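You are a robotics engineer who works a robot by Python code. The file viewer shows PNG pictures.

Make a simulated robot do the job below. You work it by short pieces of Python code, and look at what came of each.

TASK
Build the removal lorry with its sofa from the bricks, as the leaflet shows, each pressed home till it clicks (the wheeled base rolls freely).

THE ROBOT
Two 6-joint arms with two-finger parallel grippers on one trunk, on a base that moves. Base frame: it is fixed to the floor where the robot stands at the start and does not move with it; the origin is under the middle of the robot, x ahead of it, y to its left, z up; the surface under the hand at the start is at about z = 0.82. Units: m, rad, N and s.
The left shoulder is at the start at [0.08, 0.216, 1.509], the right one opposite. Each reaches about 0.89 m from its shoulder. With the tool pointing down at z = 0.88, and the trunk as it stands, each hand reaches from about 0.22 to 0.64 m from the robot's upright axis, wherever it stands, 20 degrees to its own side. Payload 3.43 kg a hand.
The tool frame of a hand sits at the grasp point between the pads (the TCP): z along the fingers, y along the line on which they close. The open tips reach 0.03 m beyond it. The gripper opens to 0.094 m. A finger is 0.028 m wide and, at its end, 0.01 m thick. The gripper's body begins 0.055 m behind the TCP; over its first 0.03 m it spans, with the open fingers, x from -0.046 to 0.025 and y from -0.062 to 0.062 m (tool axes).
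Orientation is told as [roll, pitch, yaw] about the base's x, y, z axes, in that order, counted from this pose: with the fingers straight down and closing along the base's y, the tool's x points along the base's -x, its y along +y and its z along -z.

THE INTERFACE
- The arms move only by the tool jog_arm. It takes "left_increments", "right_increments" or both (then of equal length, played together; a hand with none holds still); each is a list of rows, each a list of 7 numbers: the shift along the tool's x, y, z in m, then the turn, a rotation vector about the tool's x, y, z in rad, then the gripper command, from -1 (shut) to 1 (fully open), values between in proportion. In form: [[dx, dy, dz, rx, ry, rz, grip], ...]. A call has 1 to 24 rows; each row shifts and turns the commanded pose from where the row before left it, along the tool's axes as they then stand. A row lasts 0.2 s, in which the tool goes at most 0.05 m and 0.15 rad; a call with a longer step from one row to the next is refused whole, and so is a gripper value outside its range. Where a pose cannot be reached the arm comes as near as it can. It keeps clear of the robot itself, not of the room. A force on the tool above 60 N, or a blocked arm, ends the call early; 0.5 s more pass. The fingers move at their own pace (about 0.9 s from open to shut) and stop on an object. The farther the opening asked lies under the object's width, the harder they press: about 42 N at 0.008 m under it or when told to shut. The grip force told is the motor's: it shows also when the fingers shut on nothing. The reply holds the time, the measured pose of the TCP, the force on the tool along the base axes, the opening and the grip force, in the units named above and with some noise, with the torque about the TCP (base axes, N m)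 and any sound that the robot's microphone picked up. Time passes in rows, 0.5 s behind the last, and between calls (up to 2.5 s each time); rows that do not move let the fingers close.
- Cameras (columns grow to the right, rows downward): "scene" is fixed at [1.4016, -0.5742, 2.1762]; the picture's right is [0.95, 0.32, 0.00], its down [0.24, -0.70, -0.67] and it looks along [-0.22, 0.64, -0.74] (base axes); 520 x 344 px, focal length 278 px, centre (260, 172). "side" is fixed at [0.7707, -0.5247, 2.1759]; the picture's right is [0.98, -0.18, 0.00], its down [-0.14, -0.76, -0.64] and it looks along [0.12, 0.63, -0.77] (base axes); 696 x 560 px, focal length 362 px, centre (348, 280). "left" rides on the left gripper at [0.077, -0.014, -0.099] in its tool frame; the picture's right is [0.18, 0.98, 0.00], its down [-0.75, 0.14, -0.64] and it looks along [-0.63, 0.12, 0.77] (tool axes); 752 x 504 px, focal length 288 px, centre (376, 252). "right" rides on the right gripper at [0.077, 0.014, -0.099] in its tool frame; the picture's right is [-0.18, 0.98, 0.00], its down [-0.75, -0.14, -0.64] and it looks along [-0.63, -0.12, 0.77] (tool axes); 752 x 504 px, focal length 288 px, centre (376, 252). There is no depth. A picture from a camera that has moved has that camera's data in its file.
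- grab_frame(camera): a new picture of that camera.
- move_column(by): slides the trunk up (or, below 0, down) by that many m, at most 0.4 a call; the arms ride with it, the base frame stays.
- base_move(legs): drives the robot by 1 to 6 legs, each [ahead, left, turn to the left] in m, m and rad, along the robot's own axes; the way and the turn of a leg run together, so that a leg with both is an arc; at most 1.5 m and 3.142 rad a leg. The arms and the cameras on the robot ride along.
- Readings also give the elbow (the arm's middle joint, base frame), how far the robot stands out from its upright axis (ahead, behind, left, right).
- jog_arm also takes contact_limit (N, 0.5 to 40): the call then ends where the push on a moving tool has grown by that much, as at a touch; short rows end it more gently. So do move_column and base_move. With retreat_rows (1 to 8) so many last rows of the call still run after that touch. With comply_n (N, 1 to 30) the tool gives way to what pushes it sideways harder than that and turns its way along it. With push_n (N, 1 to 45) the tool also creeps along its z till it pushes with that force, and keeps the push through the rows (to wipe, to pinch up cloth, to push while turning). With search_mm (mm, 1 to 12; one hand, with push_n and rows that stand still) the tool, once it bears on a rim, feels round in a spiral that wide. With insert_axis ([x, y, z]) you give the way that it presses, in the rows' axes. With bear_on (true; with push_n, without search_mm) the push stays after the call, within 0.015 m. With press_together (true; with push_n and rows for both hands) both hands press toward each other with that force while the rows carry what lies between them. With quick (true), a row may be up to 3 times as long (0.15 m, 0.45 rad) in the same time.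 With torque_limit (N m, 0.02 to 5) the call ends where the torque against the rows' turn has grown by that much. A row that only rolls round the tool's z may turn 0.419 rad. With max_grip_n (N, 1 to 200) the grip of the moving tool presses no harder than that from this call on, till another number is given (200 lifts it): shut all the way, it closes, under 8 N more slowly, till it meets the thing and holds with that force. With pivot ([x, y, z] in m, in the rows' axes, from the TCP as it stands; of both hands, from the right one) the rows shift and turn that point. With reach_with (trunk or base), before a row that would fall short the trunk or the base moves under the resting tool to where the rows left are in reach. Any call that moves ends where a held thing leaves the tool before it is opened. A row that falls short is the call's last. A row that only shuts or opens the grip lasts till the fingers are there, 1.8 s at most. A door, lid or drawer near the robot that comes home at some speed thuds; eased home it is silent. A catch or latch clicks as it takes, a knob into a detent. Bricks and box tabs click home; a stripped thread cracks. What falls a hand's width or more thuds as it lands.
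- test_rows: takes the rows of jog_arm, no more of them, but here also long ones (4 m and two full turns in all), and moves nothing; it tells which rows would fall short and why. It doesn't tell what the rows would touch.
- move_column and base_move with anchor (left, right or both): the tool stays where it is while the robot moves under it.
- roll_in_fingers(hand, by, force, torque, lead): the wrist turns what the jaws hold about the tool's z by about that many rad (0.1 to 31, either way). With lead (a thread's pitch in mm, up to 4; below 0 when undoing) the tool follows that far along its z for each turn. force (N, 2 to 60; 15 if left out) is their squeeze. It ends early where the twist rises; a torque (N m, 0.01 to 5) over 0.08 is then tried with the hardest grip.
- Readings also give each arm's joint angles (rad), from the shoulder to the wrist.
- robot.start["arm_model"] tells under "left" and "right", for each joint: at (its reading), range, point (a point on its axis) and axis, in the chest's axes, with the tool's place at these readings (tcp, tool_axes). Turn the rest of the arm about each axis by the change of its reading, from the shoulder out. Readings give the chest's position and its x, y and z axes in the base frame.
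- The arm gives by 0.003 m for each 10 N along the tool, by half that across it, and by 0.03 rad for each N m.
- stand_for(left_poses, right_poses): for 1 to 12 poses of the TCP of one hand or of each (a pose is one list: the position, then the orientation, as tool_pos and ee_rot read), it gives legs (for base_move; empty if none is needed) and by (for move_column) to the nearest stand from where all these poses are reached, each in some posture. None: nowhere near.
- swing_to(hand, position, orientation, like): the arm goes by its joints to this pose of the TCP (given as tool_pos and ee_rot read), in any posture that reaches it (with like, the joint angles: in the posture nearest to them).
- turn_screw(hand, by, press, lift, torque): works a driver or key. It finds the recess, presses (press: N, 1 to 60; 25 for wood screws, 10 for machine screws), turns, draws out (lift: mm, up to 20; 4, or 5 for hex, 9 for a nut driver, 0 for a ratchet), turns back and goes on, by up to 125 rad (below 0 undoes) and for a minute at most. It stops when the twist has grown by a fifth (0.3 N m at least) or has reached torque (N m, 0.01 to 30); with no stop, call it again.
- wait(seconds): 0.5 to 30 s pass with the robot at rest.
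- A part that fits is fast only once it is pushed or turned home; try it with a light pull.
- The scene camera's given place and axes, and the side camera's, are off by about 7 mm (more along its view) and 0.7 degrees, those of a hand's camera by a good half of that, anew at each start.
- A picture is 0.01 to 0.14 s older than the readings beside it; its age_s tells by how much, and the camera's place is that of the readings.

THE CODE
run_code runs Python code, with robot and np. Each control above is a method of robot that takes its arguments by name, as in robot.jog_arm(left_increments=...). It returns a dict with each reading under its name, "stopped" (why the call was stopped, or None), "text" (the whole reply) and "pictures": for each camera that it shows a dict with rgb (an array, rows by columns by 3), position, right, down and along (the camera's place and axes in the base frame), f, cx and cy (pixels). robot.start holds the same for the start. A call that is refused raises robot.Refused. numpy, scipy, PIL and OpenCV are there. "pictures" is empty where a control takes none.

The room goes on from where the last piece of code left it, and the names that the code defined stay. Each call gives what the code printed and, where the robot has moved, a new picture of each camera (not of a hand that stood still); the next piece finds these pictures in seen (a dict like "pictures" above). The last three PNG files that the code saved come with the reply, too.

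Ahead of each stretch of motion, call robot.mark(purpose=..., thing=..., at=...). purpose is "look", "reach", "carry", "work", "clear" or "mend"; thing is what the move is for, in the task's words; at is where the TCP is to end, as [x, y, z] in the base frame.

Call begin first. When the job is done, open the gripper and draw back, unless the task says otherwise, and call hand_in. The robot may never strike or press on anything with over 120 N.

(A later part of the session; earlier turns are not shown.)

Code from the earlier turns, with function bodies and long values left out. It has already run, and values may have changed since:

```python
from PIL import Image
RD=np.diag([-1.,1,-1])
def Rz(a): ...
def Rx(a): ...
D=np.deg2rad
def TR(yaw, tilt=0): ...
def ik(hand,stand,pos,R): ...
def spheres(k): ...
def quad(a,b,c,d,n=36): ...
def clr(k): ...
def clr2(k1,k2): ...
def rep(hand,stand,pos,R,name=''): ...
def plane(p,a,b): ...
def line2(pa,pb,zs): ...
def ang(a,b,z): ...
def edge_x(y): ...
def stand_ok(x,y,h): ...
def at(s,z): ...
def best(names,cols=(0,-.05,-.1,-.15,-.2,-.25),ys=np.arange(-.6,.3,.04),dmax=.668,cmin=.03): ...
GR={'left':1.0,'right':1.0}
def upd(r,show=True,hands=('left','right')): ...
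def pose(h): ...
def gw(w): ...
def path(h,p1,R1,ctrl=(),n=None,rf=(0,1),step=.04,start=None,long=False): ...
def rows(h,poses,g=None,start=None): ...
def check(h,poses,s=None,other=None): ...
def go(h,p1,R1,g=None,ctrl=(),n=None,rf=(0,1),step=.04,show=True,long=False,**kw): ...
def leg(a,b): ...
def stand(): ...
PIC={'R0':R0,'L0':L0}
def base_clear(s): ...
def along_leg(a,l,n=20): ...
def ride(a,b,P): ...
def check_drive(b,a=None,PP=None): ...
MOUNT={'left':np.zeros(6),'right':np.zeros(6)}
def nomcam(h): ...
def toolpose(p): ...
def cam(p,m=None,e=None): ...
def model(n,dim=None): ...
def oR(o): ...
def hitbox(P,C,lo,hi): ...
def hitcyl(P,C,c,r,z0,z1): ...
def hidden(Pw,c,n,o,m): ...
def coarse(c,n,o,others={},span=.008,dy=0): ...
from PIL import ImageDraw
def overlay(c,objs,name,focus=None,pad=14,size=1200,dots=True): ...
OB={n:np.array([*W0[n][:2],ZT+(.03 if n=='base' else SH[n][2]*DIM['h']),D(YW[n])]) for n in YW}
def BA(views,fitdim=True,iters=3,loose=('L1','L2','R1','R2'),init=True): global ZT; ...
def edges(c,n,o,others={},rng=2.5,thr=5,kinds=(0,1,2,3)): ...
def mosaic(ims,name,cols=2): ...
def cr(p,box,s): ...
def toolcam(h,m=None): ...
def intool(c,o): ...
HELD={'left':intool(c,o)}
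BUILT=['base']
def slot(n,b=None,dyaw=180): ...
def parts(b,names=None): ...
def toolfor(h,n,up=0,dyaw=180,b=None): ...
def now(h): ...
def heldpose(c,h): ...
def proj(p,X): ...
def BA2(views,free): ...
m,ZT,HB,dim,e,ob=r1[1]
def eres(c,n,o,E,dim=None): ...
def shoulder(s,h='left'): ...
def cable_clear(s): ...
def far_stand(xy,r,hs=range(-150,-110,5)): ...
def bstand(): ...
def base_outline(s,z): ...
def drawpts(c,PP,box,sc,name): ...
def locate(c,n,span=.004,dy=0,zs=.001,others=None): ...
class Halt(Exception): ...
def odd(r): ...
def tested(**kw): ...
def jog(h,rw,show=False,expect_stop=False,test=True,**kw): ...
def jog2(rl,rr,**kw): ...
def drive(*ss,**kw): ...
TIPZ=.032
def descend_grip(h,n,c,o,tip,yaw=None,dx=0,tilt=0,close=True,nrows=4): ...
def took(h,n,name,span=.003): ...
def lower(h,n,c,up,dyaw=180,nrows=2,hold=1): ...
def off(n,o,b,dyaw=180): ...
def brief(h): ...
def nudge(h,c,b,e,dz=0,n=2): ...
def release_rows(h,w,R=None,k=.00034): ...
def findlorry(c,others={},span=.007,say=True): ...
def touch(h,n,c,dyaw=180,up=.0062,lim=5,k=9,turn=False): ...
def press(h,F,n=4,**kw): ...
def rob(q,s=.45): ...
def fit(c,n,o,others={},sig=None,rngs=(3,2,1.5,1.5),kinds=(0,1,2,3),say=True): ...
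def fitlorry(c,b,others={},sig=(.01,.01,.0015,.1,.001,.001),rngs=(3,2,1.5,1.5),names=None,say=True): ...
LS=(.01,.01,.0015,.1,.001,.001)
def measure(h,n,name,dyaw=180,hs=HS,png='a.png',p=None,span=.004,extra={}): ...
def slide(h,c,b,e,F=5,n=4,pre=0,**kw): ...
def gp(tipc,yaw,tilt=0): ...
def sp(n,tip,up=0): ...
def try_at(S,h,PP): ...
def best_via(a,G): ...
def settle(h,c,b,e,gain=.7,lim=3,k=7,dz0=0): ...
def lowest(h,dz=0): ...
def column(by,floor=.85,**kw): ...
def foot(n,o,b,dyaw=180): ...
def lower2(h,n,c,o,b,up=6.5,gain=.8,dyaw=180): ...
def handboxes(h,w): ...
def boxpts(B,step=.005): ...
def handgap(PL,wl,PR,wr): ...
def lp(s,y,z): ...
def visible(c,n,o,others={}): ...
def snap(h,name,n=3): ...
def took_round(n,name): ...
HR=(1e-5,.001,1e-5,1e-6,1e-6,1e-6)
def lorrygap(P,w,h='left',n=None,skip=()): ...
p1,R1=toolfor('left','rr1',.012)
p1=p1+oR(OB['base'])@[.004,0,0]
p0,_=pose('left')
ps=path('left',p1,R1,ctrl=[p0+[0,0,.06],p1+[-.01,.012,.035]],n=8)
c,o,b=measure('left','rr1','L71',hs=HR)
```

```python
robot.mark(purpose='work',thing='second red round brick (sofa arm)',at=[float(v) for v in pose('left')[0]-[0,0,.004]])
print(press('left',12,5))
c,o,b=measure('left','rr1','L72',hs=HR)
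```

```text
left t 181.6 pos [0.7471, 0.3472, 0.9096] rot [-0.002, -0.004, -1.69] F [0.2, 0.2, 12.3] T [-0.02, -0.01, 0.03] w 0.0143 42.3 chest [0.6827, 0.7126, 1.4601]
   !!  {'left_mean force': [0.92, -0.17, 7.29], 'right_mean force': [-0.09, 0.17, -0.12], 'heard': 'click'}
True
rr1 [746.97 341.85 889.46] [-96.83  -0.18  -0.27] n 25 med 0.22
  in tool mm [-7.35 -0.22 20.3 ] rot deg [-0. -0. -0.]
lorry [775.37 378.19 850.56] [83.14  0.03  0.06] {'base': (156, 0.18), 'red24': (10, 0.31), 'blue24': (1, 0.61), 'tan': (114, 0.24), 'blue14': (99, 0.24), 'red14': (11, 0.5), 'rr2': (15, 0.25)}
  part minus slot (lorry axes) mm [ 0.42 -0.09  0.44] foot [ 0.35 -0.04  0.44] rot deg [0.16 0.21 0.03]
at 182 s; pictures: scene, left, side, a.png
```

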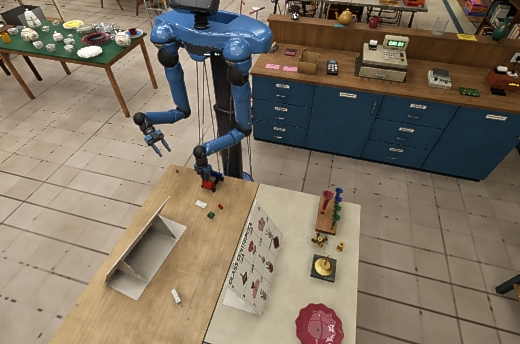

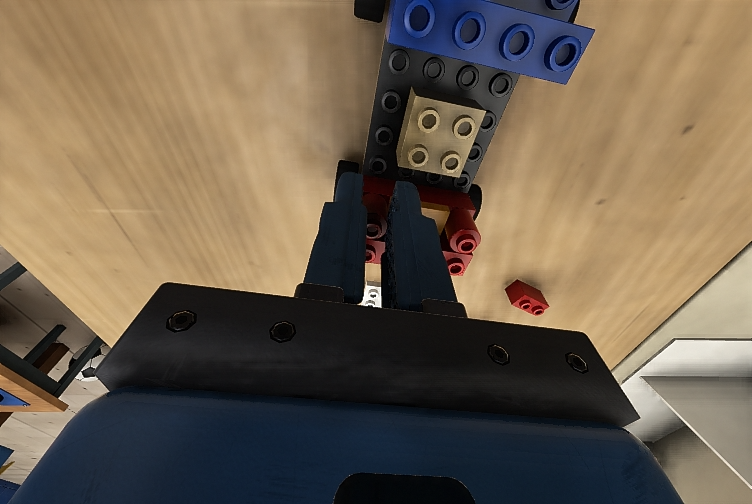

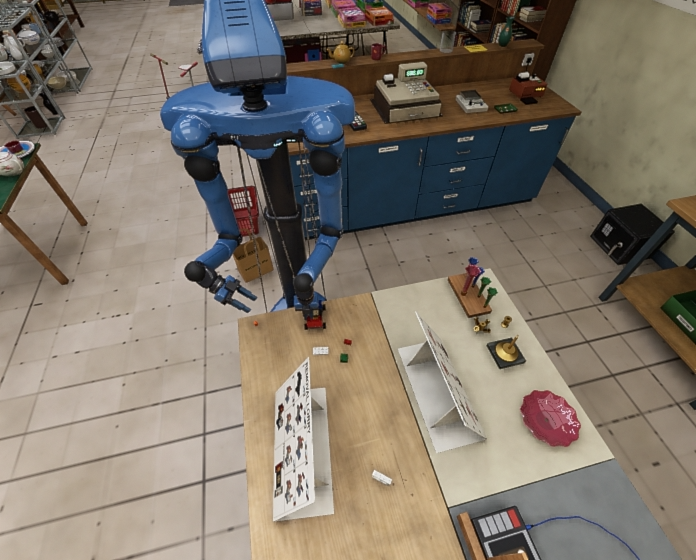

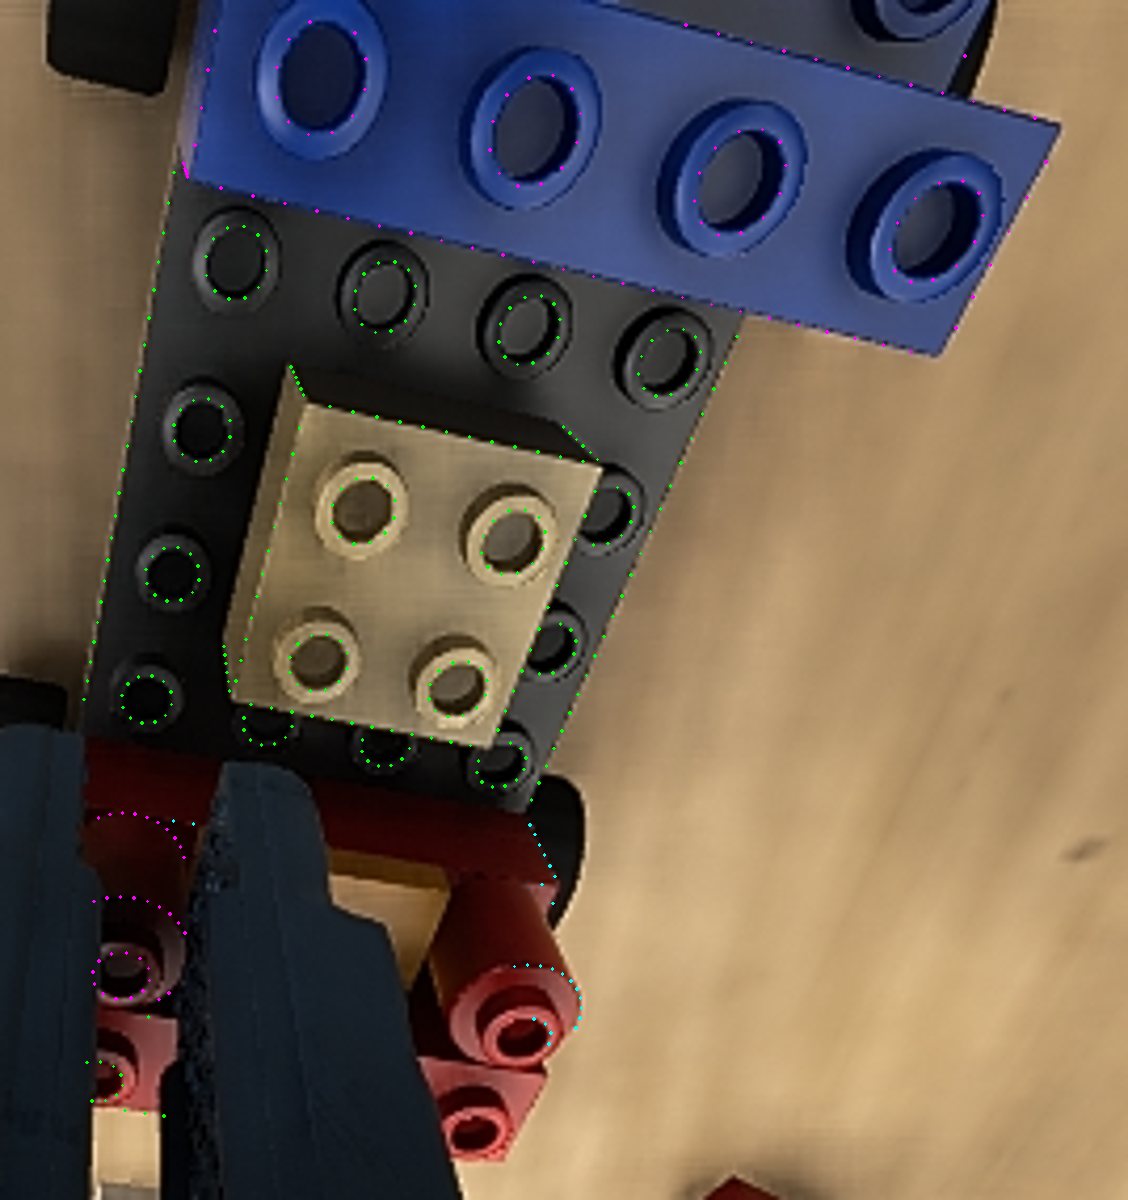

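```python
BUILT.append('rr1');LA=float(np.degrees(OB['base'][3]))
print(LS)
import os;print(sorted(os.listdir('.'))[:200])
```

```text
(0.01, 0.01, 0.0015, 0.1, 0.001, 0.001)
['.link', '.mark', '.new', '.shown', 'a.png', 'b.png', 'c.png', 'now.json', 'pics', 'printed.txt']
at 182 s; pictures: none, as the robot has not moved
```

```python
print(MOUNT)
L=[]
for k,p in PIC.items():
    if 'hand' not in p: continue
    c_=cam(p);d=OB['win'][:3]-c_['position']
    if d@c_['along']>0:
        uv=proj(c_,OB['win'][:3])
        if 10<uv[0]<742 and 10<uv[1]<494: L.append((round(float(d@c_['along']),3),k,uv.round(),c_['position'].round(2)))
L.sort(key=lambda a:a[0]);print(L[:14])
ims=[]
for d,k,uv,_ in L[:12]:
    r=int(288*.06/d*1.3);im=Image.fromarray(PIC[k]['rgb']).crop((int(uv[0]-r),int(uv[1]-r),int(uv[0]+r),int(uv[1]+r))).resize((300,300),Image.BICUBIC).rotate(180);ImageDraw.Draw(im).text((3,3),k,fill='red');ims.append(im)
M=Image.new('RGB',(1200,900))
for i,im in enumerate(ims): M.paste(im,(300*(i%4),300*(i//4)))
M.save('b.png');print(list(PIC))
```

```text
{'left': array([-0.00467407,  0.00113718,  0.00485805,  0.00074996, -0.00284264, -0.00239071]), 'right': array([ 0.0059 ,  0.     ,  0.0023 ,  0.00053,  0.00269, -0.00434])}
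[(0.168, 'L37', array([417., 358.]), array([ 0.82, -0.17,  0.95])), (0.169, 'L36', array([417., 355.]), array([ 0.82, -0.17,  0.95])), (0.184, 'L35', array([412., 346.]), array([ 0.82, -0.16,  0.96])), (0.197, 'L18', array([238., 386.]), array([ 0.95, -0.09,  0.95])), (0.209, 'L34', array([409., 304.]), array([ 0.82, -0.16,  0.99])), (0.235, 'L17', array([259., 326.]), array([ 0.95, -0.09,  1.  ])), (0.264, 'L16', array([274., 292.]), array([ 0.95, -0.09,  1.04])), (0.31, 'L47', array([375., 460.]), array([1.04, 0.05, 0.95])), (0.335, 'L46', array([372., 426.]), array([1.04, 0.05, 0.99])), (0.389, 'L14', array([339., 486.]), array([0.83, 0.19, 0.94])), (0.389, 'L15', array([339., 485.]), array([0.83, 0.19, 0.94])), (0.394, 'L38', array([396., 159.]), array([ 0.82, -0.17,  1.24])), (0.469, 'L13', array([344., 407.]), array([0.83, 0.19, 1.05])), (0.514, 'L61', array([531., 479.]), array([0.59, 0.32, 0.99]))]
['R0', 'L0', 'L1', 'R1', 'L2', 'R2', 'L3', 'L4', 'L5', 'L6', 'L7', 'L8', 'L9', 'L10', 'L11', 'R3', 'L12', 'L13', 'L14', 'L15', 'L16', 'L17', 'L18', 'L19', 'L20', 'L21', 'L22', 'L23', 'L24', 'L25', 'L26', 'L27', 'L28', 'L29', 'L30', 'L31', 'L32', 'L33', 'L34', 'L35', 'L36', 'L37', 'L38', 'R4', 'L39', 'L40', 'L41', 'L42', 'L43', 'L44', 'L45', 'R5', 'R6', 'L46', 'L47', 'L48', 'R7', 'L49', 'L50', 'L51', 'L52', 'L53', 'R8', 'L54', 'R9', 'L55', 'L56', 'L57', 'R10', 'L58', 'R11', 'L59', 'L60', 'R12', 'L61', 'L62', 'L63', 'R13', 'L64', 'L65', 'R14', 'L66', 'L67', 'L68', 'L69', 'L70', 'L71', 'L72']
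at 182 s; pictures: b.png
```

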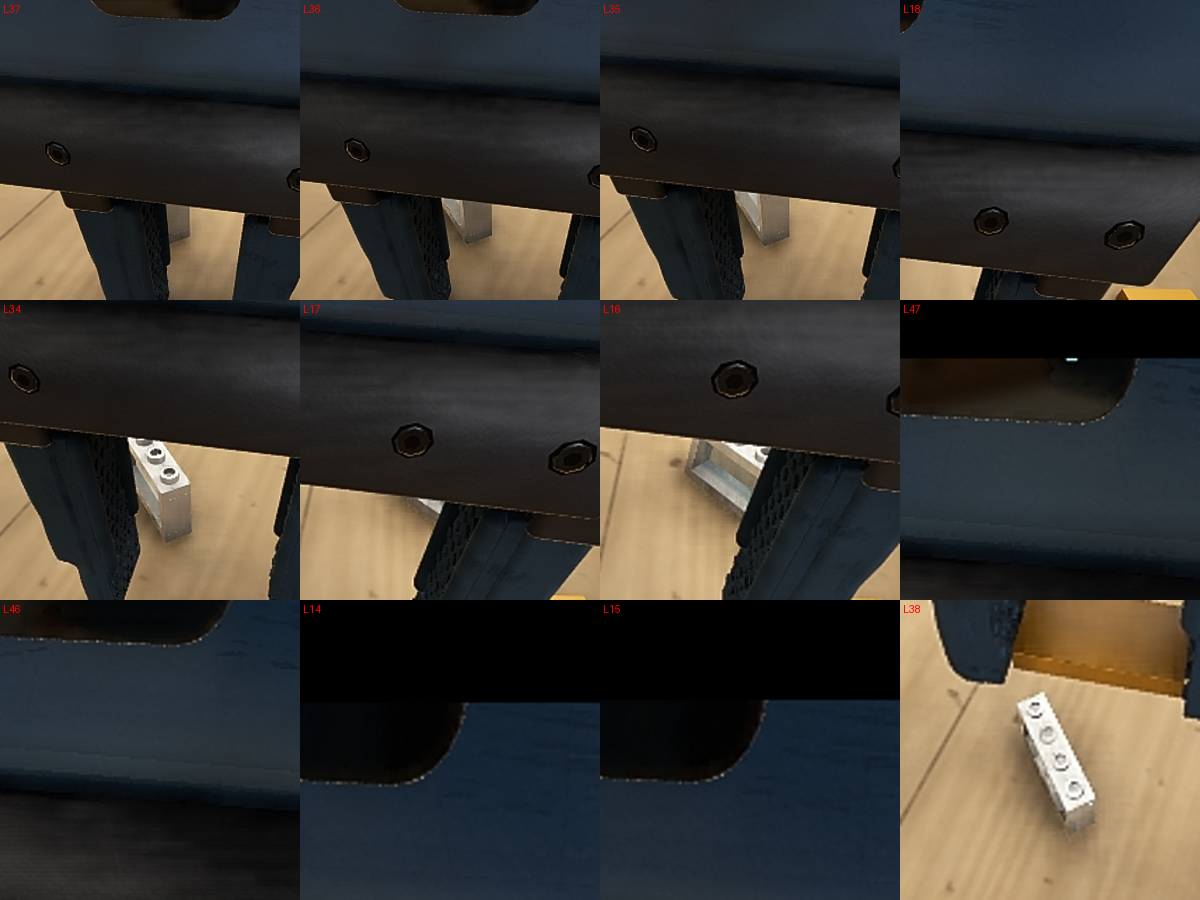

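```python
TW=30
PLw=[gp(lp(.056-.0058,0,.0576-.02+u),LA-180,TW) for u in(0,.04)]
PLp=[gp([.7785,.2184,.8212],-97.4),gp(lp(.056,0,.0596),LA-180),gp(lp(.056,0,.0596+.02),LA-180)]
PLo=[gp([.5146,.3926,.828],-120),gp(lp(.056,-.008,.073+.02),LA-180)]
PRh=[gp(lp(-.048,.033,.0025),LA-90,50)]
res=[]
for x in np.arange(.58,.80,.02):
  for y in np.arange(.72,.92,.02):
    for hd in(-90,-97,-105,-113,-120,-128):
      for col in(0,-.05,-.1,-.15):
        S=(x,y,hd,col);kl=[ik('left',S,*P) for P in PLw+PLp+PLo];kr=[ik('right',S,*P) for P in PRh]
        dm=max(k['d'] for k in kl+kr);j6=min(k['j'][3] for k in kl+kr);rm=min(k['r'] for k in kl+kr)
        if dm<.655 and j6>-1.93 and base_clear(np.array(S))>.05: res.append((round(rm,3),round(dm,3),round(j6,2),round(clr2(kl[0],kr[0]),3),round(clr2(kl[3],kr[0]),3),np.round(S,2).tolist()))
res.sort(reverse=True);print(len(res))
for hd in(-90,-97,-105,-113,-120,-128):
    for r_ in [a for a in res if a[5][2]==hd][:3]: print([float(v) for v in r_[:5]],r_[5])
```

```text
201
[0.156, 0.652, -1.79, 0.039, 0.044] [0.66, 0.76, -90.0, 0.0]
[0.153, 0.647, -1.77, 0.039, 0.044] [0.7, 0.72, -90.0, 0.0]
[0.152, 0.643, -1.78, 0.039, 0.044] [0.68, 0.74, -90.0, 0.0]
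[0.168, 0.654, -1.79, 0.039, 0.044] [0.7, 0.78, -97.0, 0.0]
[0.156, 0.651, -1.77, 0.039, 0.044] [0.72, 0.74, -97.0, 0.0]
[0.156, 0.65, -1.78, 0.039, 0.044] [0.68, 0.78, -97.0, 0.0]
[0.155, 0.65, -1.77, 0.039, 0.044] [0.74, 0.76, -105.0, 0.0]
[0.151, 0.648, -1.78, 0.039, 0.044] [0.72, 0.78, -105.0, 0.0]
[0.138, 0.637, -1.76, 0.039, 0.044] [0.72, 0.76, -105.0, 0.0]
[0.135, 0.63, -1.92, 0.039, 0.044] [0.74, 0.78, -113.0, -0.05]
[0.12, 0.648, -1.92, 0.039, 0.044] [0.7, 0.8, -113.0, -0.05]
[0.119, 0.631, -1.92, 0.039, 0.044] [0.72, 0.78, -113.0, -0.05]
[0.125, 0.648, -1.91, 0.039, 0.044] [0.76, 0.78, -120.0, -0.05]
[0.108, 0.649, -1.9, 0.039, 0.044] [0.74, 0.78, -120.0, -0.05]
[0.091, 0.651, -1.89, 0.039, 0.044] [0.72, 0.78, -120.0, -0.05]
[0.078, 0.651, -1.76, 0.016, 0.044] [0.6, 0.72, -128.0, -0.05]
[0.059, 0.646, -1.74, 0.037, 0.044] [0.62, 0.72, -128.0, -0.05]
[0.059, 0.612, -1.91, 0.023, 0.044] [0.62, 0.72, -128.0, -0.1]
at 182 s; pictures: none, as the robot has not moved
```

```python
PRo=[gp([.5146,.3926,.828],-96),gp(lp(.056,-.008,.073+.02),LA-180)]
PLh=[gp(lp(-.048,-.033,.0025),LA+90,50)]
res=[]
for x in np.arange(.58,.90,.02):
  for y in np.arange(.72,.95,.02):
    for hd in(-80,-90,-97,-105,-113,-120):
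      for col in(0,-.03,-.06,-.1,-.15):
        S=(x,y,hd,col);kl=[ik('left',S,*P) for P in PLw+PLp];kr=[ik('right',S,*P) for P in PRh]
        dm=max(k['d'] for k in kl+kr);j6=min(k['j'][3] for k in kl+kr);rm=min(k['r'] for k in kl+kr)
        if dm<.66 and j6>-1.93 and base_clear(np.array(S))>.05: res.append((round(rm,3),round(dm,3),round(j6,2),round(min(k['j'][1] for k in kl),2),round(ik('left',S,*PLo[0])['d'],3),np.round(S,2).tolist()))
res.sort(reverse=True);print(len(res))
for hd in(-80,-90,-97,-105,-113,-120):
    for r_ in [a for a in res if a[5][2]==hd][:3]: print([float(v) for v in r_[:5]],r_[5])
for S in [(.70,.78,-97,0),(.72,.79,-100,-.03),(.74,.80,-105,-.03),(.70,.74,-97,-.03)]:
    print(S)
    for nm,h,PP in [('win','left',PLw),('plate','left',PLp),('orange','left',PLo),('hold','right',PRh),('orR','right',PRo),('holdL','left',PLh)]:
        print('  ',nm,[round(ik(h,S,*P)['d'],3) for P in PP],try_at(S,h,PP))
```

```text
475
[0.232, 0.657, -1.85, -0.34, 0.69] [0.76, 0.72, -80.0, -0.03]
[0.216, 0.651, -1.85, -0.39, 0.676] [0.74, 0.72, -80.0, -0.03]
[0.201, 0.655, -1.85, -0.43, 0.659] [0.7, 0.74, -80.0, -0.03]
[0.248, 0.654, -1.85, -0.3, 0.703] [0.8, 0.74, -90.0, -0.03]
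[0.23, 0.647, -1.85, -0.35, 0.689] [0.78, 0.74, -90.0, -0.03]
[0.225, 0.655, -1.85, -0.37, 0.683] [0.76, 0.76, -90.0, -0.03]
[0.253, 0.654, -1.85, -0.28, 0.707] [0.82, 0.76, -97.0, -0.03]
[0.235, 0.646, -1.85, -0.34, 0.692] [0.8, 0.76, -97.0, -0.03]
[0.228, 0.653, -1.85, -0.36, 0.686] [0.78, 0.78, -97.0, -0.03]
[0.272, 0.658, -1.85, -0.23, 0.721] [0.86, 0.78, -105.0, -0.03]
[0.253, 0.65, -1.85, -0.29, 0.706] [0.84, 0.78, -105.0, -0.03]
[0.244, 0.656, -1.85, -0.31, 0.7] [0.82, 0.8, -105.0, -0.03]
[0.233, 0.658, -1.85, -0.34, 0.69] [0.84, 0.8, -113.0, -0.03]
[0.215, 0.657, -1.85, -0.39, 0.676] [0.82, 0.8, -113.0, -0.03]
[0.197, 0.656, -1.85, -0.45, 0.662] [0.8, 0.8, -113.0, -0.03]
[0.152, 0.655, -1.92, -0.58, 0.608] [0.78, 0.8, -120.0, -0.06]
[0.135, 0.656, -1.92, -0.63, 0.595] [0.76, 0.8, -120.0, -0.06]
[0.125, 0.641, -1.9, -0.67, 0.588] [0.76, 0.78, -120.0, -0.06]
(0.7, 0.78, -97, 0)
   win [np.float64(0.448), np.float64(0.411)] every row is in reach
   plate [np.float64(0.653), np.float64(0.451), np.float64(0.435)] every row is in reach
   orange [np.float64(0.654), np.float64(0.423)] left hand would fall short: row 1, 2 (row 1: the arm would meet the other arm; short by 0.108 m and 0.175 rad; another posture of the arm reaches the last pose; with reach_with the robot looks for a place from which the rows are i
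   hold [np.float64(0.63)] every row is in reach
   orR [np.float64(0.557), np.float64(0.541)] right hand would fall short: row 2 (row 2: the arm would meet the other arm; short by 0.119 m and 0.0 rad; no clear posture reaches the last pose from here; it does with the base 0.0 m ahead and 0.2 to the left; with reach_with th
   holdL [np.float64(0.629)] every row is in reach
(0.72, 0.79, -100, -0.03)
   win [np.float64(0.424), np.float64(0.388)] every row is in reach
   plate [np.float64(0.635), np.float64(0.431), np.float64(0.416)] every row is in reach
   orange [np.float64(0.643), np.float64(0.404)] left hand would fall short: row 1, 2 (row 1: the arm would meet the other arm; short by 0.115 m and 0.157 rad; another posture of the arm reaches the last pose; with reach_with the robot looks for a place from which the rows are i
   hold [np.float64(0.618)] every row is in reach
   orR [np.float64(0.546), np.float64(0.526)] right hand would fall short: row 2 (row 2: the arm would meet the other arm; short by 0.118 m and 0.0 rad; no clear posture reaches the last pose from here; it does with the base 0.0 m ahead and 0.2 to the left; with reach_with th
   holdL [np.float64(0.603)] every row is in reach
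(0.74, 0.8, -105, -0.03)
   win [np.float64(0.425), np.float64(0.389)] every row is in reach
   plate [np.float64(0.633), np.float64(0.431), np.float64(0.415)] every row is in reach
   orange [np.float64(0.646), np.float64(0.403)] left hand would fall short: row 1, 2 (row 1: the arm would meet the other arm; short by 0.084 m and 0.087 rad; another posture of the arm reaches the last pose; with reach_with the robot looks for a place from which the rows are i
   hold [np.float64(0.636)] every row is in reach
   orR [np.float64(0.566), np.float64(0.535)] right hand would fall short: row 2 (row 2: the arm would meet the other arm; short by 0.13 m and 0.0 rad; no clear posture reaches the last pose from here; it does with the base 0.141 m ahead and 0.141 to the left; with reach_with
   holdL [np.float64(0.598)] every row is in reach
(0.7, 0.74, -97, -0.03)
   win [np.float64(0.41), np.float64(0.373)] every row is in reach
   plate [np.float64(0.605), np.float64(0.406), np.float64(0.39)] every row is in reach
   orange [np.float64(0.618), np.float64(0.378)] left hand would fall short: row 1, 2 (row 1: the arm would meet the other arm; short by 0.11 m and 0.175 rad; another posture of the arm reaches the last pose; with reach_with the robot looks for a place from which the rows are in
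   hold [np.float64(0.583)] every row is in reach
   orR [np.float64(0.509), np.float64(0.502)] right hand would fall short: row 2 (row 2: the arm would meet the other arm; short by 0.104 m and 0.0 rad; no clear posture reaches the last pose from here; it does with the base 0.0 m ahead and 0.1 to the left; with reach_with th
   holdL [np.float64(0.582)] every row is in reach
at 182 s; pictures: scene, side
```

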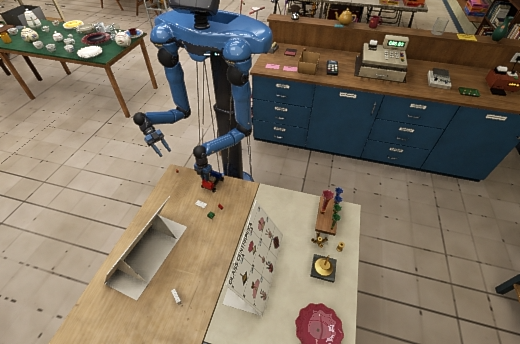

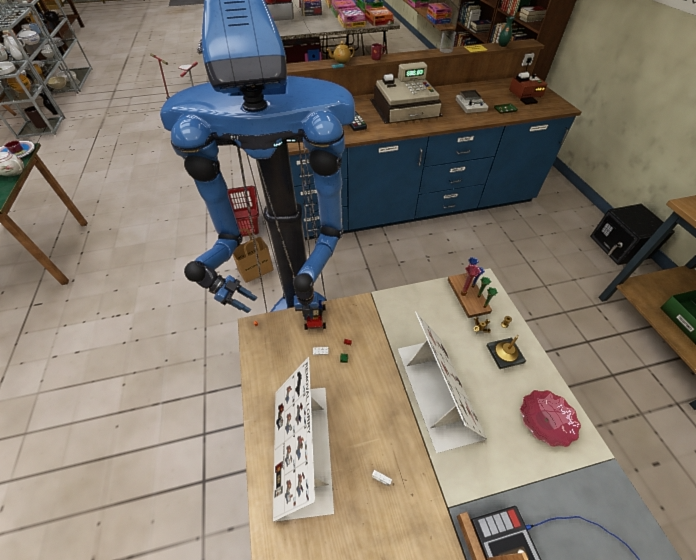

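```python
G=bstand();F2=(0.733,0.645,-143,G[3]);m,via=best_via(G,F2);print(m,np.round(via,3))
YW=float(np.degrees(OB['win'][3]));uw=Rz(D(YW))@[1,0,0]
def wingrip(o,back=0,up=0,depth=.020):
    R=TR(np.degrees(o[3]),TW);u=Rz(o[3])@[1,0,0];return o[:3]+u*.0058-[0,0,depth-up]-(TIPZ+back)*R[:,2],R
A=gp([.885,-.04,1.02],YW,TW)
ss=along_leg(G,leg(G,via))+along_leg(via,leg(via,F2))
ks=[ik('left',s,*A) for s in ss];print('dmax',max(k['d'] for k in ks),'j',np.array([k['j'] for k in ks]).min(0),np.array([k['j'] for k in ks]).max(0),'clr',min(clr(k) for k in ks))
print('right',min(clr(ik('right',s,*ride(G,s,pose('right')))) for s in ss),min(clr2(k,ik('right',s,*ride(G,s,pose('right')))) for k,s in zip(ks,ss)))
for col in(-.30,-.33,-.36):
    S=(*F2[:3],col)
    for P in(wingrip(OB['win']),wingrip(OB['win'],.02,.03)): k=rep('left',S,*P,str(col));s=spheres(k);print('    lowest arm',(s[:36,2]-s[:36,3]).min().round(3),try_at(S,'left',[P]))
pl,Rl=pose('left')
psl=path('left',*A,ctrl=[pl+[0,.012,.13],pl+[.03,0,.14],[.88,.20,1.04]],rf=(.2,1),n=16);check('left',psl)
print([lorrygap(P,.028) for P in psl[:6]],[P[0].round(3) for P in psl[:4]])
```

```text
0.047107035313743995 [   0.69     0.71  -129.132   -0.048]
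dmax 0.6077721766963933 j [ 0.24423641  0.18864643  1.17342037 -1.75548063 -0.90602737] [ 1.32903517  0.62773228  1.86265491 -1.42269777 -0.76683667] clr 0.12188370011524398
right 0.27087019567106624 0.3108440387021769
-0.3 left r 0.663 d 0.683 j [ 1.21  1.18  0.3  -1.19 -1.04] elbow [0.896 0.089 1.106] clear 0.120
    lowest arm 1.006 every row is in reach
-0.3 left r 0.657 d 0.668 j [ 1.22  1.08  0.66 -1.43 -0.94] elbow [0.896 0.101 1.072] clear 0.123
    lowest arm 1.0 every row is in reach
-0.33 left r 0.663 d 0.677 j [ 1.21  1.13  0.51 -1.33 -0.97] elbow [0.894 0.094 1.057] clear 0.120
    lowest arm 0.984 every row is in reach
-0.33 left r 0.657 d 0.663 j [ 1.22  1.1   0.72 -1.5  -0.91] elbow [0.897 0.099 1.048] clear 0.126
    lowest arm 0.976 every row is in reach
-0.36 left r 0.663 d 0.671 j [ 1.21  1.13  0.6  -1.42 -0.93] elbow [0.894 0.094 1.027] clear 0.120
    lowest arm 0.955 every row is in reach
-0.36 left r 0.657 d 0.660 j [ 1.22  1.13  0.75 -1.56 -0.88] elbow [0.898 0.096 1.027] clear 0.131
    lowest arm 0.956 every row is in reach
left 16 rows; dmax 0.606 leaflets 0.109 other arm 0.121 jmin [-0.38 -0.17  1.19 -2.07 -0.76] jmax [ 0.24  0.62  2.2  -1.43  0.38]
[0.0012, 0.0264, 0.0607, 0.089, 0.104, 0.1124] [array([0.747, 0.348, 0.924]), array([0.749, 0.35 , 0.952]), array([0.755, 0.348, 0.986]), array([0.769, 0.335, 1.015])]
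at 182 s; pictures: scene, side
```

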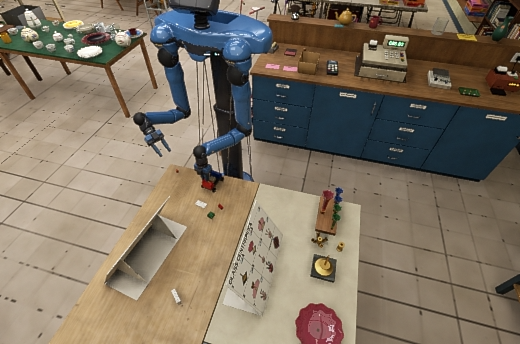

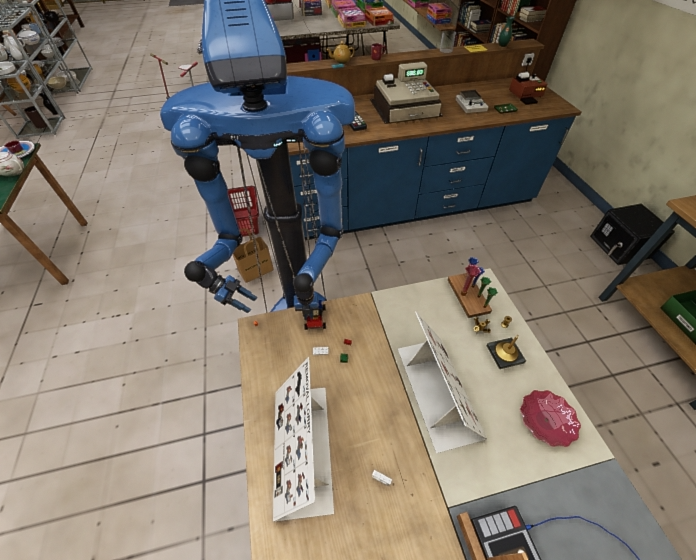

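```python
def outpath(pl,start=None): return path('left',*A,ctrl=[pl+[0,.012,.095],pl+[.03,-.02,.06],[.88,.17,.99]],rf=(.15,.95),n=15,start=start)
psl=outpath(pl);check('left',psl);gg=[gw(w) for w in np.r_[.026,.026,np.linspace(.03,.088,13)]]
print([lorrygap(P,w) for P,w in zip(psl[:7],[.026,.026,.03,.036,.04,.046,.05])]);tested(left_increments=rows('left',psl,gg))
robot.mark(purpose='clear',thing='second red round brick',at=[float(v) for v in pl])
jog('left',release_rows('left',.026))
psl=outpath(pose('left')[0])
robot.mark(purpose='reach',thing='window brick',at=[float(v) for v in wingrip(OB['win'])[0]])
jog('left',rows('left',psl,gg))
```

```text
left 15 rows; dmax 0.606 leaflets 0.103 other arm 0.127 jmin [-0.38 -0.17  1.19 -1.93 -0.76] jmax [ 0.24  0.62  2.07 -1.43  0.38]
[0.0014, 0.0254, 0.0471, 0.0545, 0.0649, 0.0837, 0.1083]
left t 182.8 pos [0.7469, 0.3481, 0.907] rot [-0.002, -0.001, -1.689] F [0.3, 0.3, 0.6] T [-0.01, 0.01, 0.0] w 0.0262 0.1 chest [0.6837, 0.7106, 1.4603]
left t 186.3 pos [0.8931, -0.0273, 1.0493] rot [0.005, -0.518, -2.227] F [-0.3, -0.1, -0.3] T [0.0, 0.02, -0.03] w 0.0878 0.1 chest [0.6835, 0.7105, 1.4604]
at 186 s; pictures: scene, left, side
```

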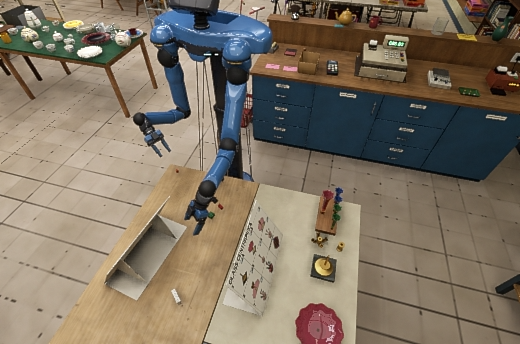

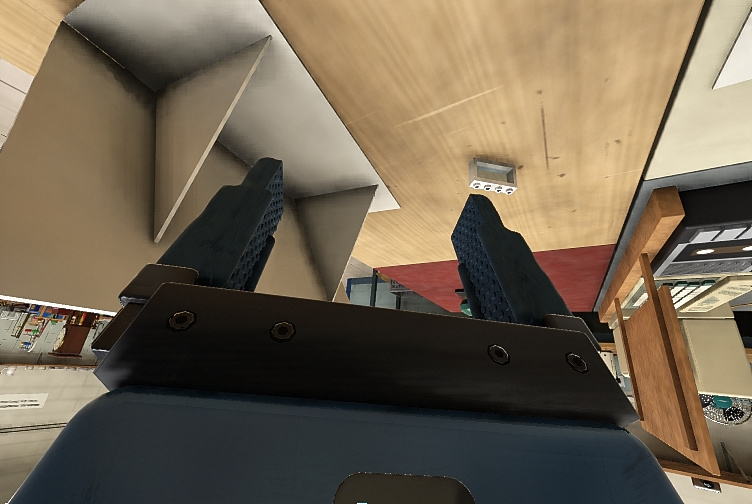

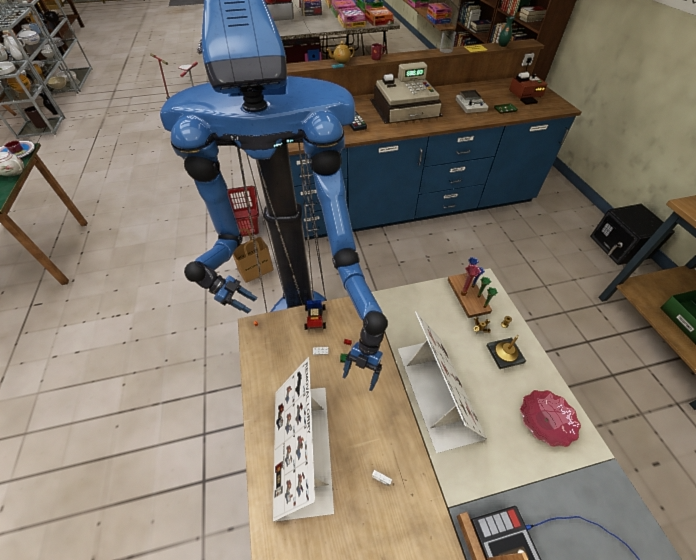

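```python
snap('left','L73')
print(np.round(bstand(),3),cable_clear(F2),base_clear(np.array(F2)))
drive(via,F2,anchor='left')
```

```text
[  0.682   0.715 -96.773  -0.048] 0.026122802603751882 0.04771761074487569
left t 193.7 pos [0.8908, -0.0269, 1.0494] rot [0.001, -0.525, -2.229] F [-0.6, 1.4, 0.1] T [-0.01, 0.02, -0.06] w 0.0878 0.0 chest [0.7322, 0.6444, 1.4598]
[   0.734    0.642 -143.01    -0.049] room 0.045 cable 0.023
at 194 s; pictures: scene, right, side
```

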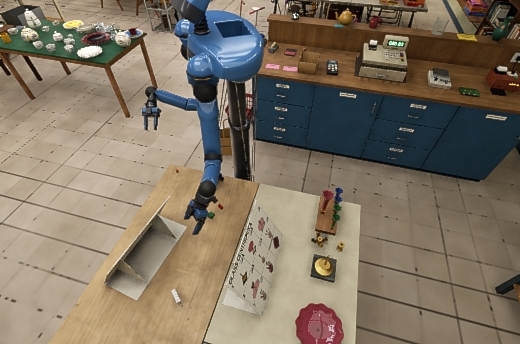

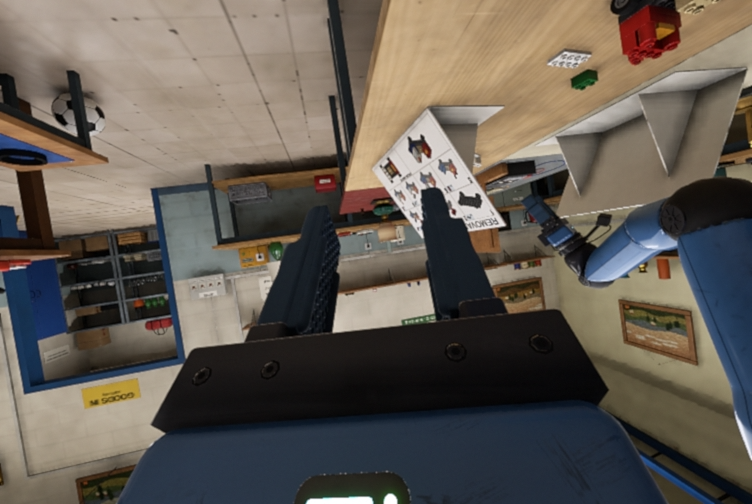

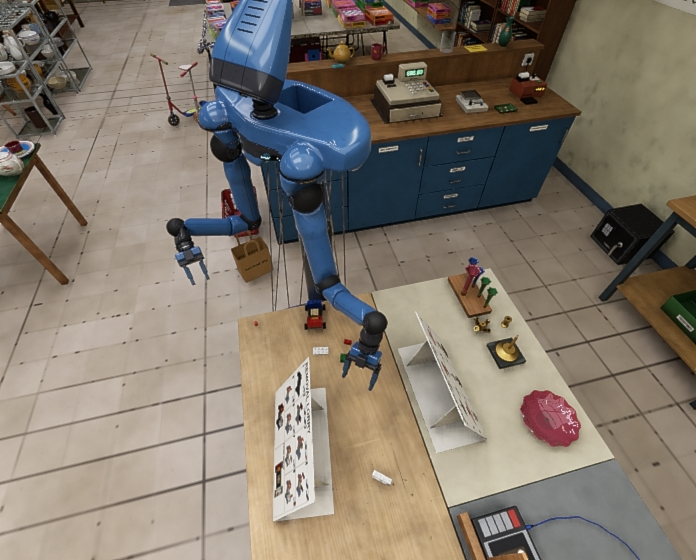

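```python
def tablegap(s):
    q=(s[:,:3]-[.429,.443,.8192])@Rz(.053);d=np.c_[np.maximum(-q[:,0],0),np.maximum(q[:,1],0),np.maximum(q[:,2],0)]
    return (np.linalg.norm(d,axis=1)-s[:,3]).min()
DC=-.305
s=spheres(ik('right',stand(),*pose('right')));s[:,2]+=DC;print('right arm to table',tablegap(s),lowest('right',DC),pose('right')[0])
c=cam(snap('left','L74'));o=locate(c,'win',span=.008,zs=.0003);overlay(c,{'win':o},'a.png',pad=25)
Hv=wingrip(OB['win'],.025,.022);Hh=(Hv[0]+[0,0,-DC],Hv[1]);print(Hv[0]+TIPZ*Hv[1][:,2])
psl=path('left',*Hh,n=9);check('left',psl);print(tested(left_increments=rows('left',psl)))
```

```text
right arm to table 0.04599480280199062 0.7624688946345657 [0.3422 0.4853 1.0915]
win [ 912.8  -302.07  857.1 ] [-127.32    0.      0.  ] n 157 med 0.13
[ 0.91746074 -0.29642409  0.88065373]
left 9 rows; dmax 0.659 leaflets 0.117 other arm 0.331 jmin [ 1.22  0.23  0.76 -1.79 -0.89] jmax [ 1.32  1.11  1.84 -1.55 -0.83]
every row is in reach
at 194 s; pictures: scene, side, a.png
```

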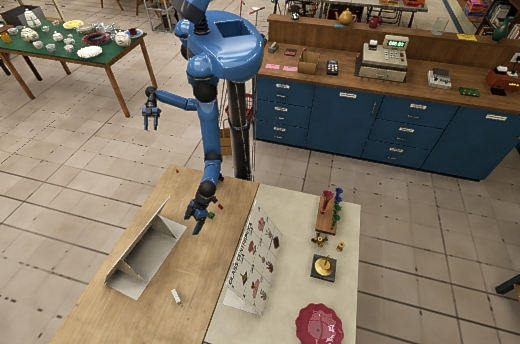

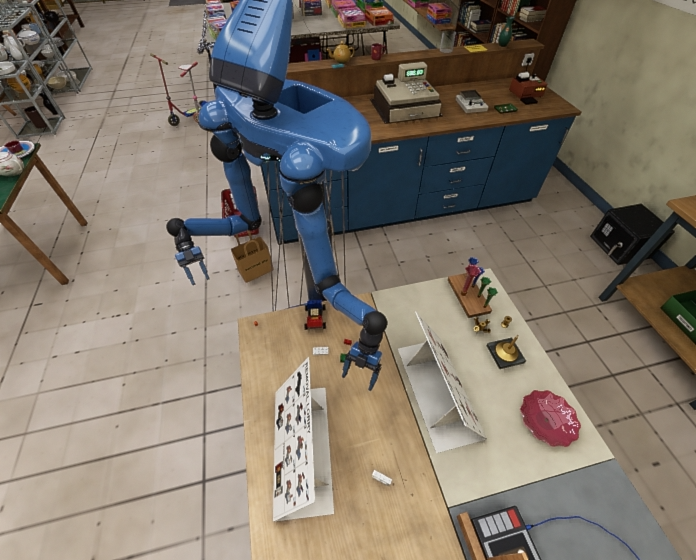

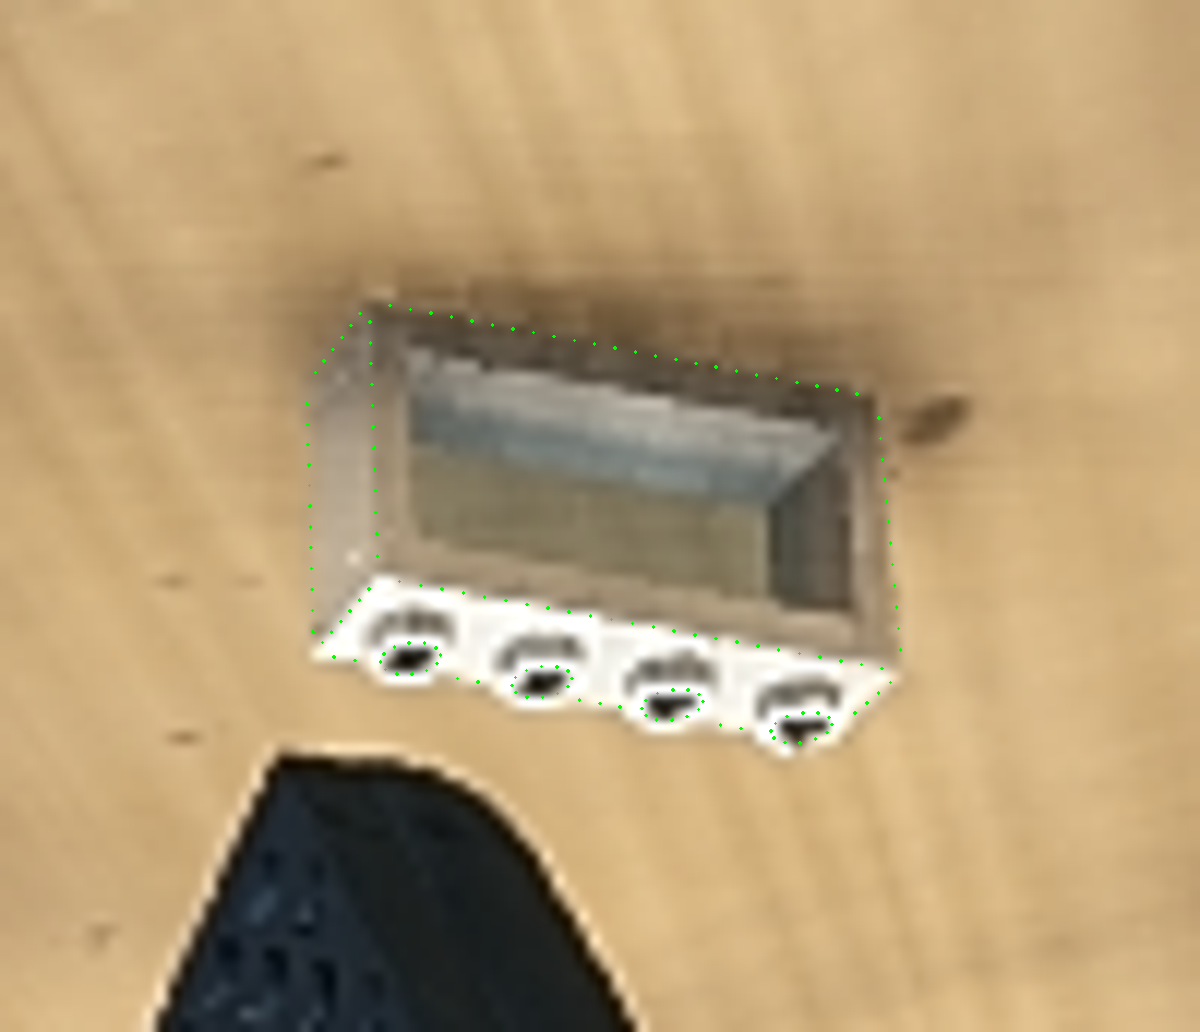

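```python
cr=cam(snap('right','R15'))
for uv in[(395,2),(346,185)]:
    d=cr['along']+cr['right']*(uv[0]-cr['cx'])/cr['f']+cr['down']*(uv[1]-cr['cy'])/cr['f'];P=cr['position']+d*(ZT-cr['position'][2])/d[2];print(P.round(3));assert P[0]>.415
OB['win']=o[:4].copy()
jog('left',rows('left',psl))
assert abs(pose('left')[0][2]-Hh[0][2])<.006 and lowest('left',DC)>.86,(pose('left'),lowest('left',DC))
column(DC,floor=.74)
c=cam(snap('left','L75'));o=locate(c,'win',span=.006,zs=.001);overlay(c,{'win':o},'a.png',pad=25)
```

```text
[0.443 0.304 0.819]
[ 0.486 -0.571  0.819]
left t 195.9 pos [0.9275, -0.2844, 1.213] rot [-0.003, -0.525, -2.23] F [0.5, -0.6, 0.5] T [0.02, 0.01, 0.03] w 0.0878 0.1 chest [0.7336, 0.6426, 1.4615]
left t 200.2 pos [0.9289, -0.2837, 0.908] rot [0.0, -0.524, -2.231] F [0.3, 0.0, 0.1] T [-0.01, 0.03, -0.02] w 0.0878 0.0 chest [0.734, 0.6446, 1.156]
win [ 913.21 -303.02  856.33] [-127.14   -0.      0.  ] n 134 med 0.15
at 200 s; pictures: scene, right, left, side, a.png
```

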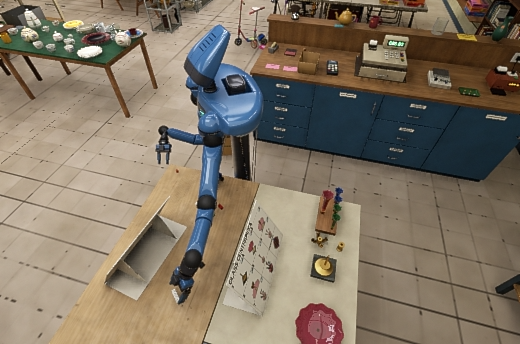

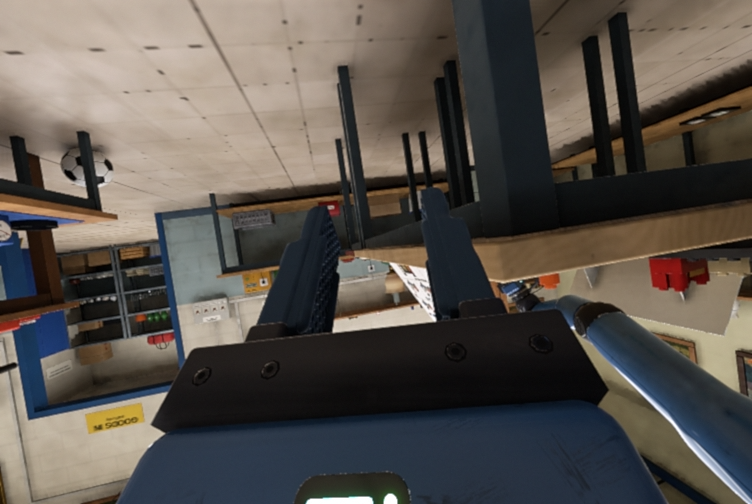

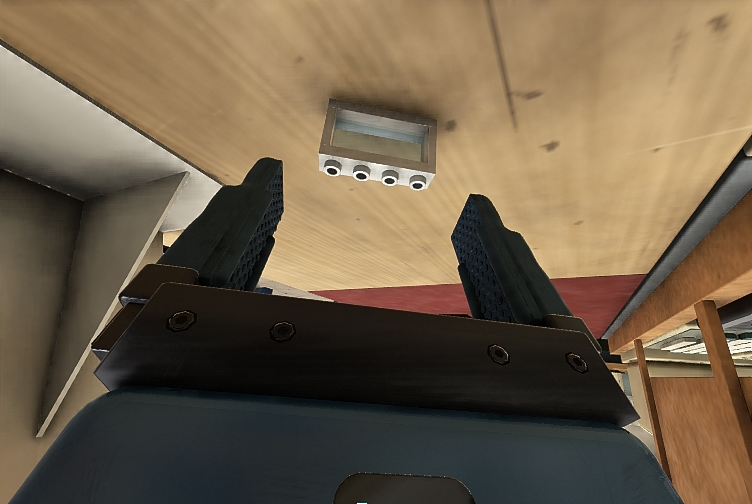

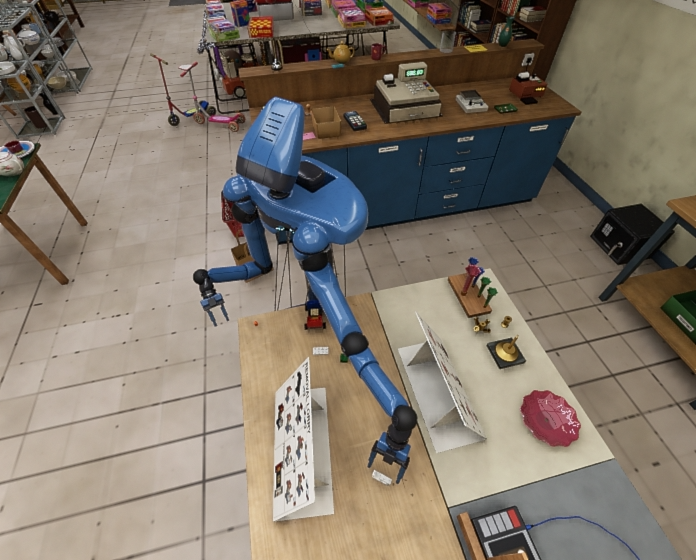

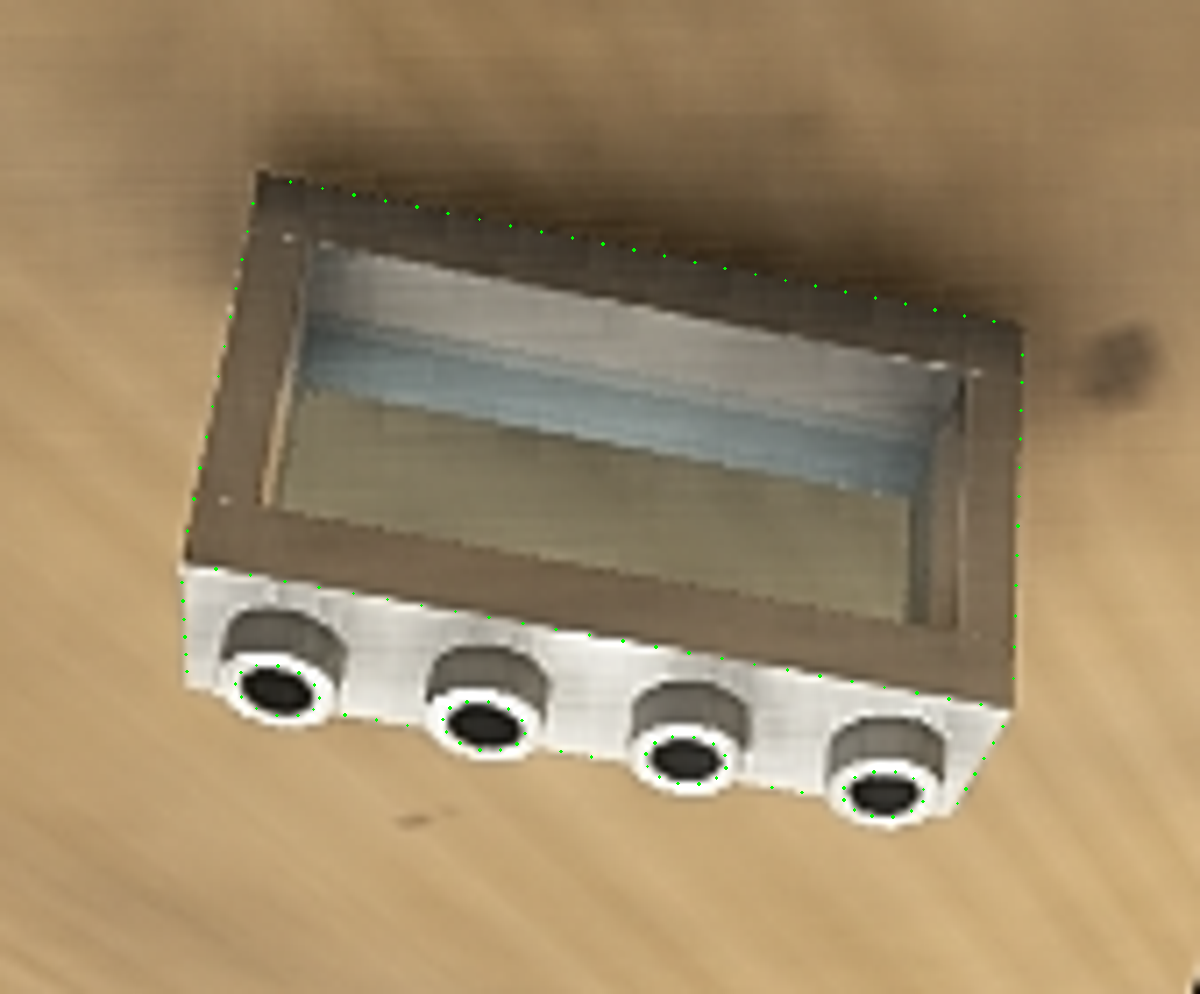

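```python
OB['win']=o[:4].copy()
P=wingrip(o);P=(P[0]-uw*.001,P[1])
ps=path('left',*P,start=c['T'],n=4);check('left',ps)
jog('left',rows('left',ps,start=c['T'])+[[0]*6+[GR['left']],[0]*6+[-1]])
c,o=took('left','win','L76')
```

```text
left 4 rows; dmax 0.672 leaflets 0.120 other arm 0.331 jmin [ 1.2   1.1   0.6  -1.53 -0.93] jmax [ 1.22  1.12  0.75 -1.4  -0.9 ]
left t 202.8 pos [0.9187, -0.2956, 0.8643] rot [-0.004, -0.522, -2.214] F [0.0, 0.0, 0.7] T [0.0, 0.0, -0.01] w 0.0627 42.2 chest [0.7339, 0.6444, 1.1559]
   !!  {'left_mean force': [-0.08, 0.07, -0.14], 'right_mean force': [-0.17, 0.14, -0.04]}
win [ 912.1  -302.03  858.81] [-127.16   -0.04    0.03] n 107 med 0.15
  in tool mm [-6.34 -0.22 11.3 ] rot deg [-0.01 29.84  0.11]
at 203 s; pictures: scene, left, side, a.png
```

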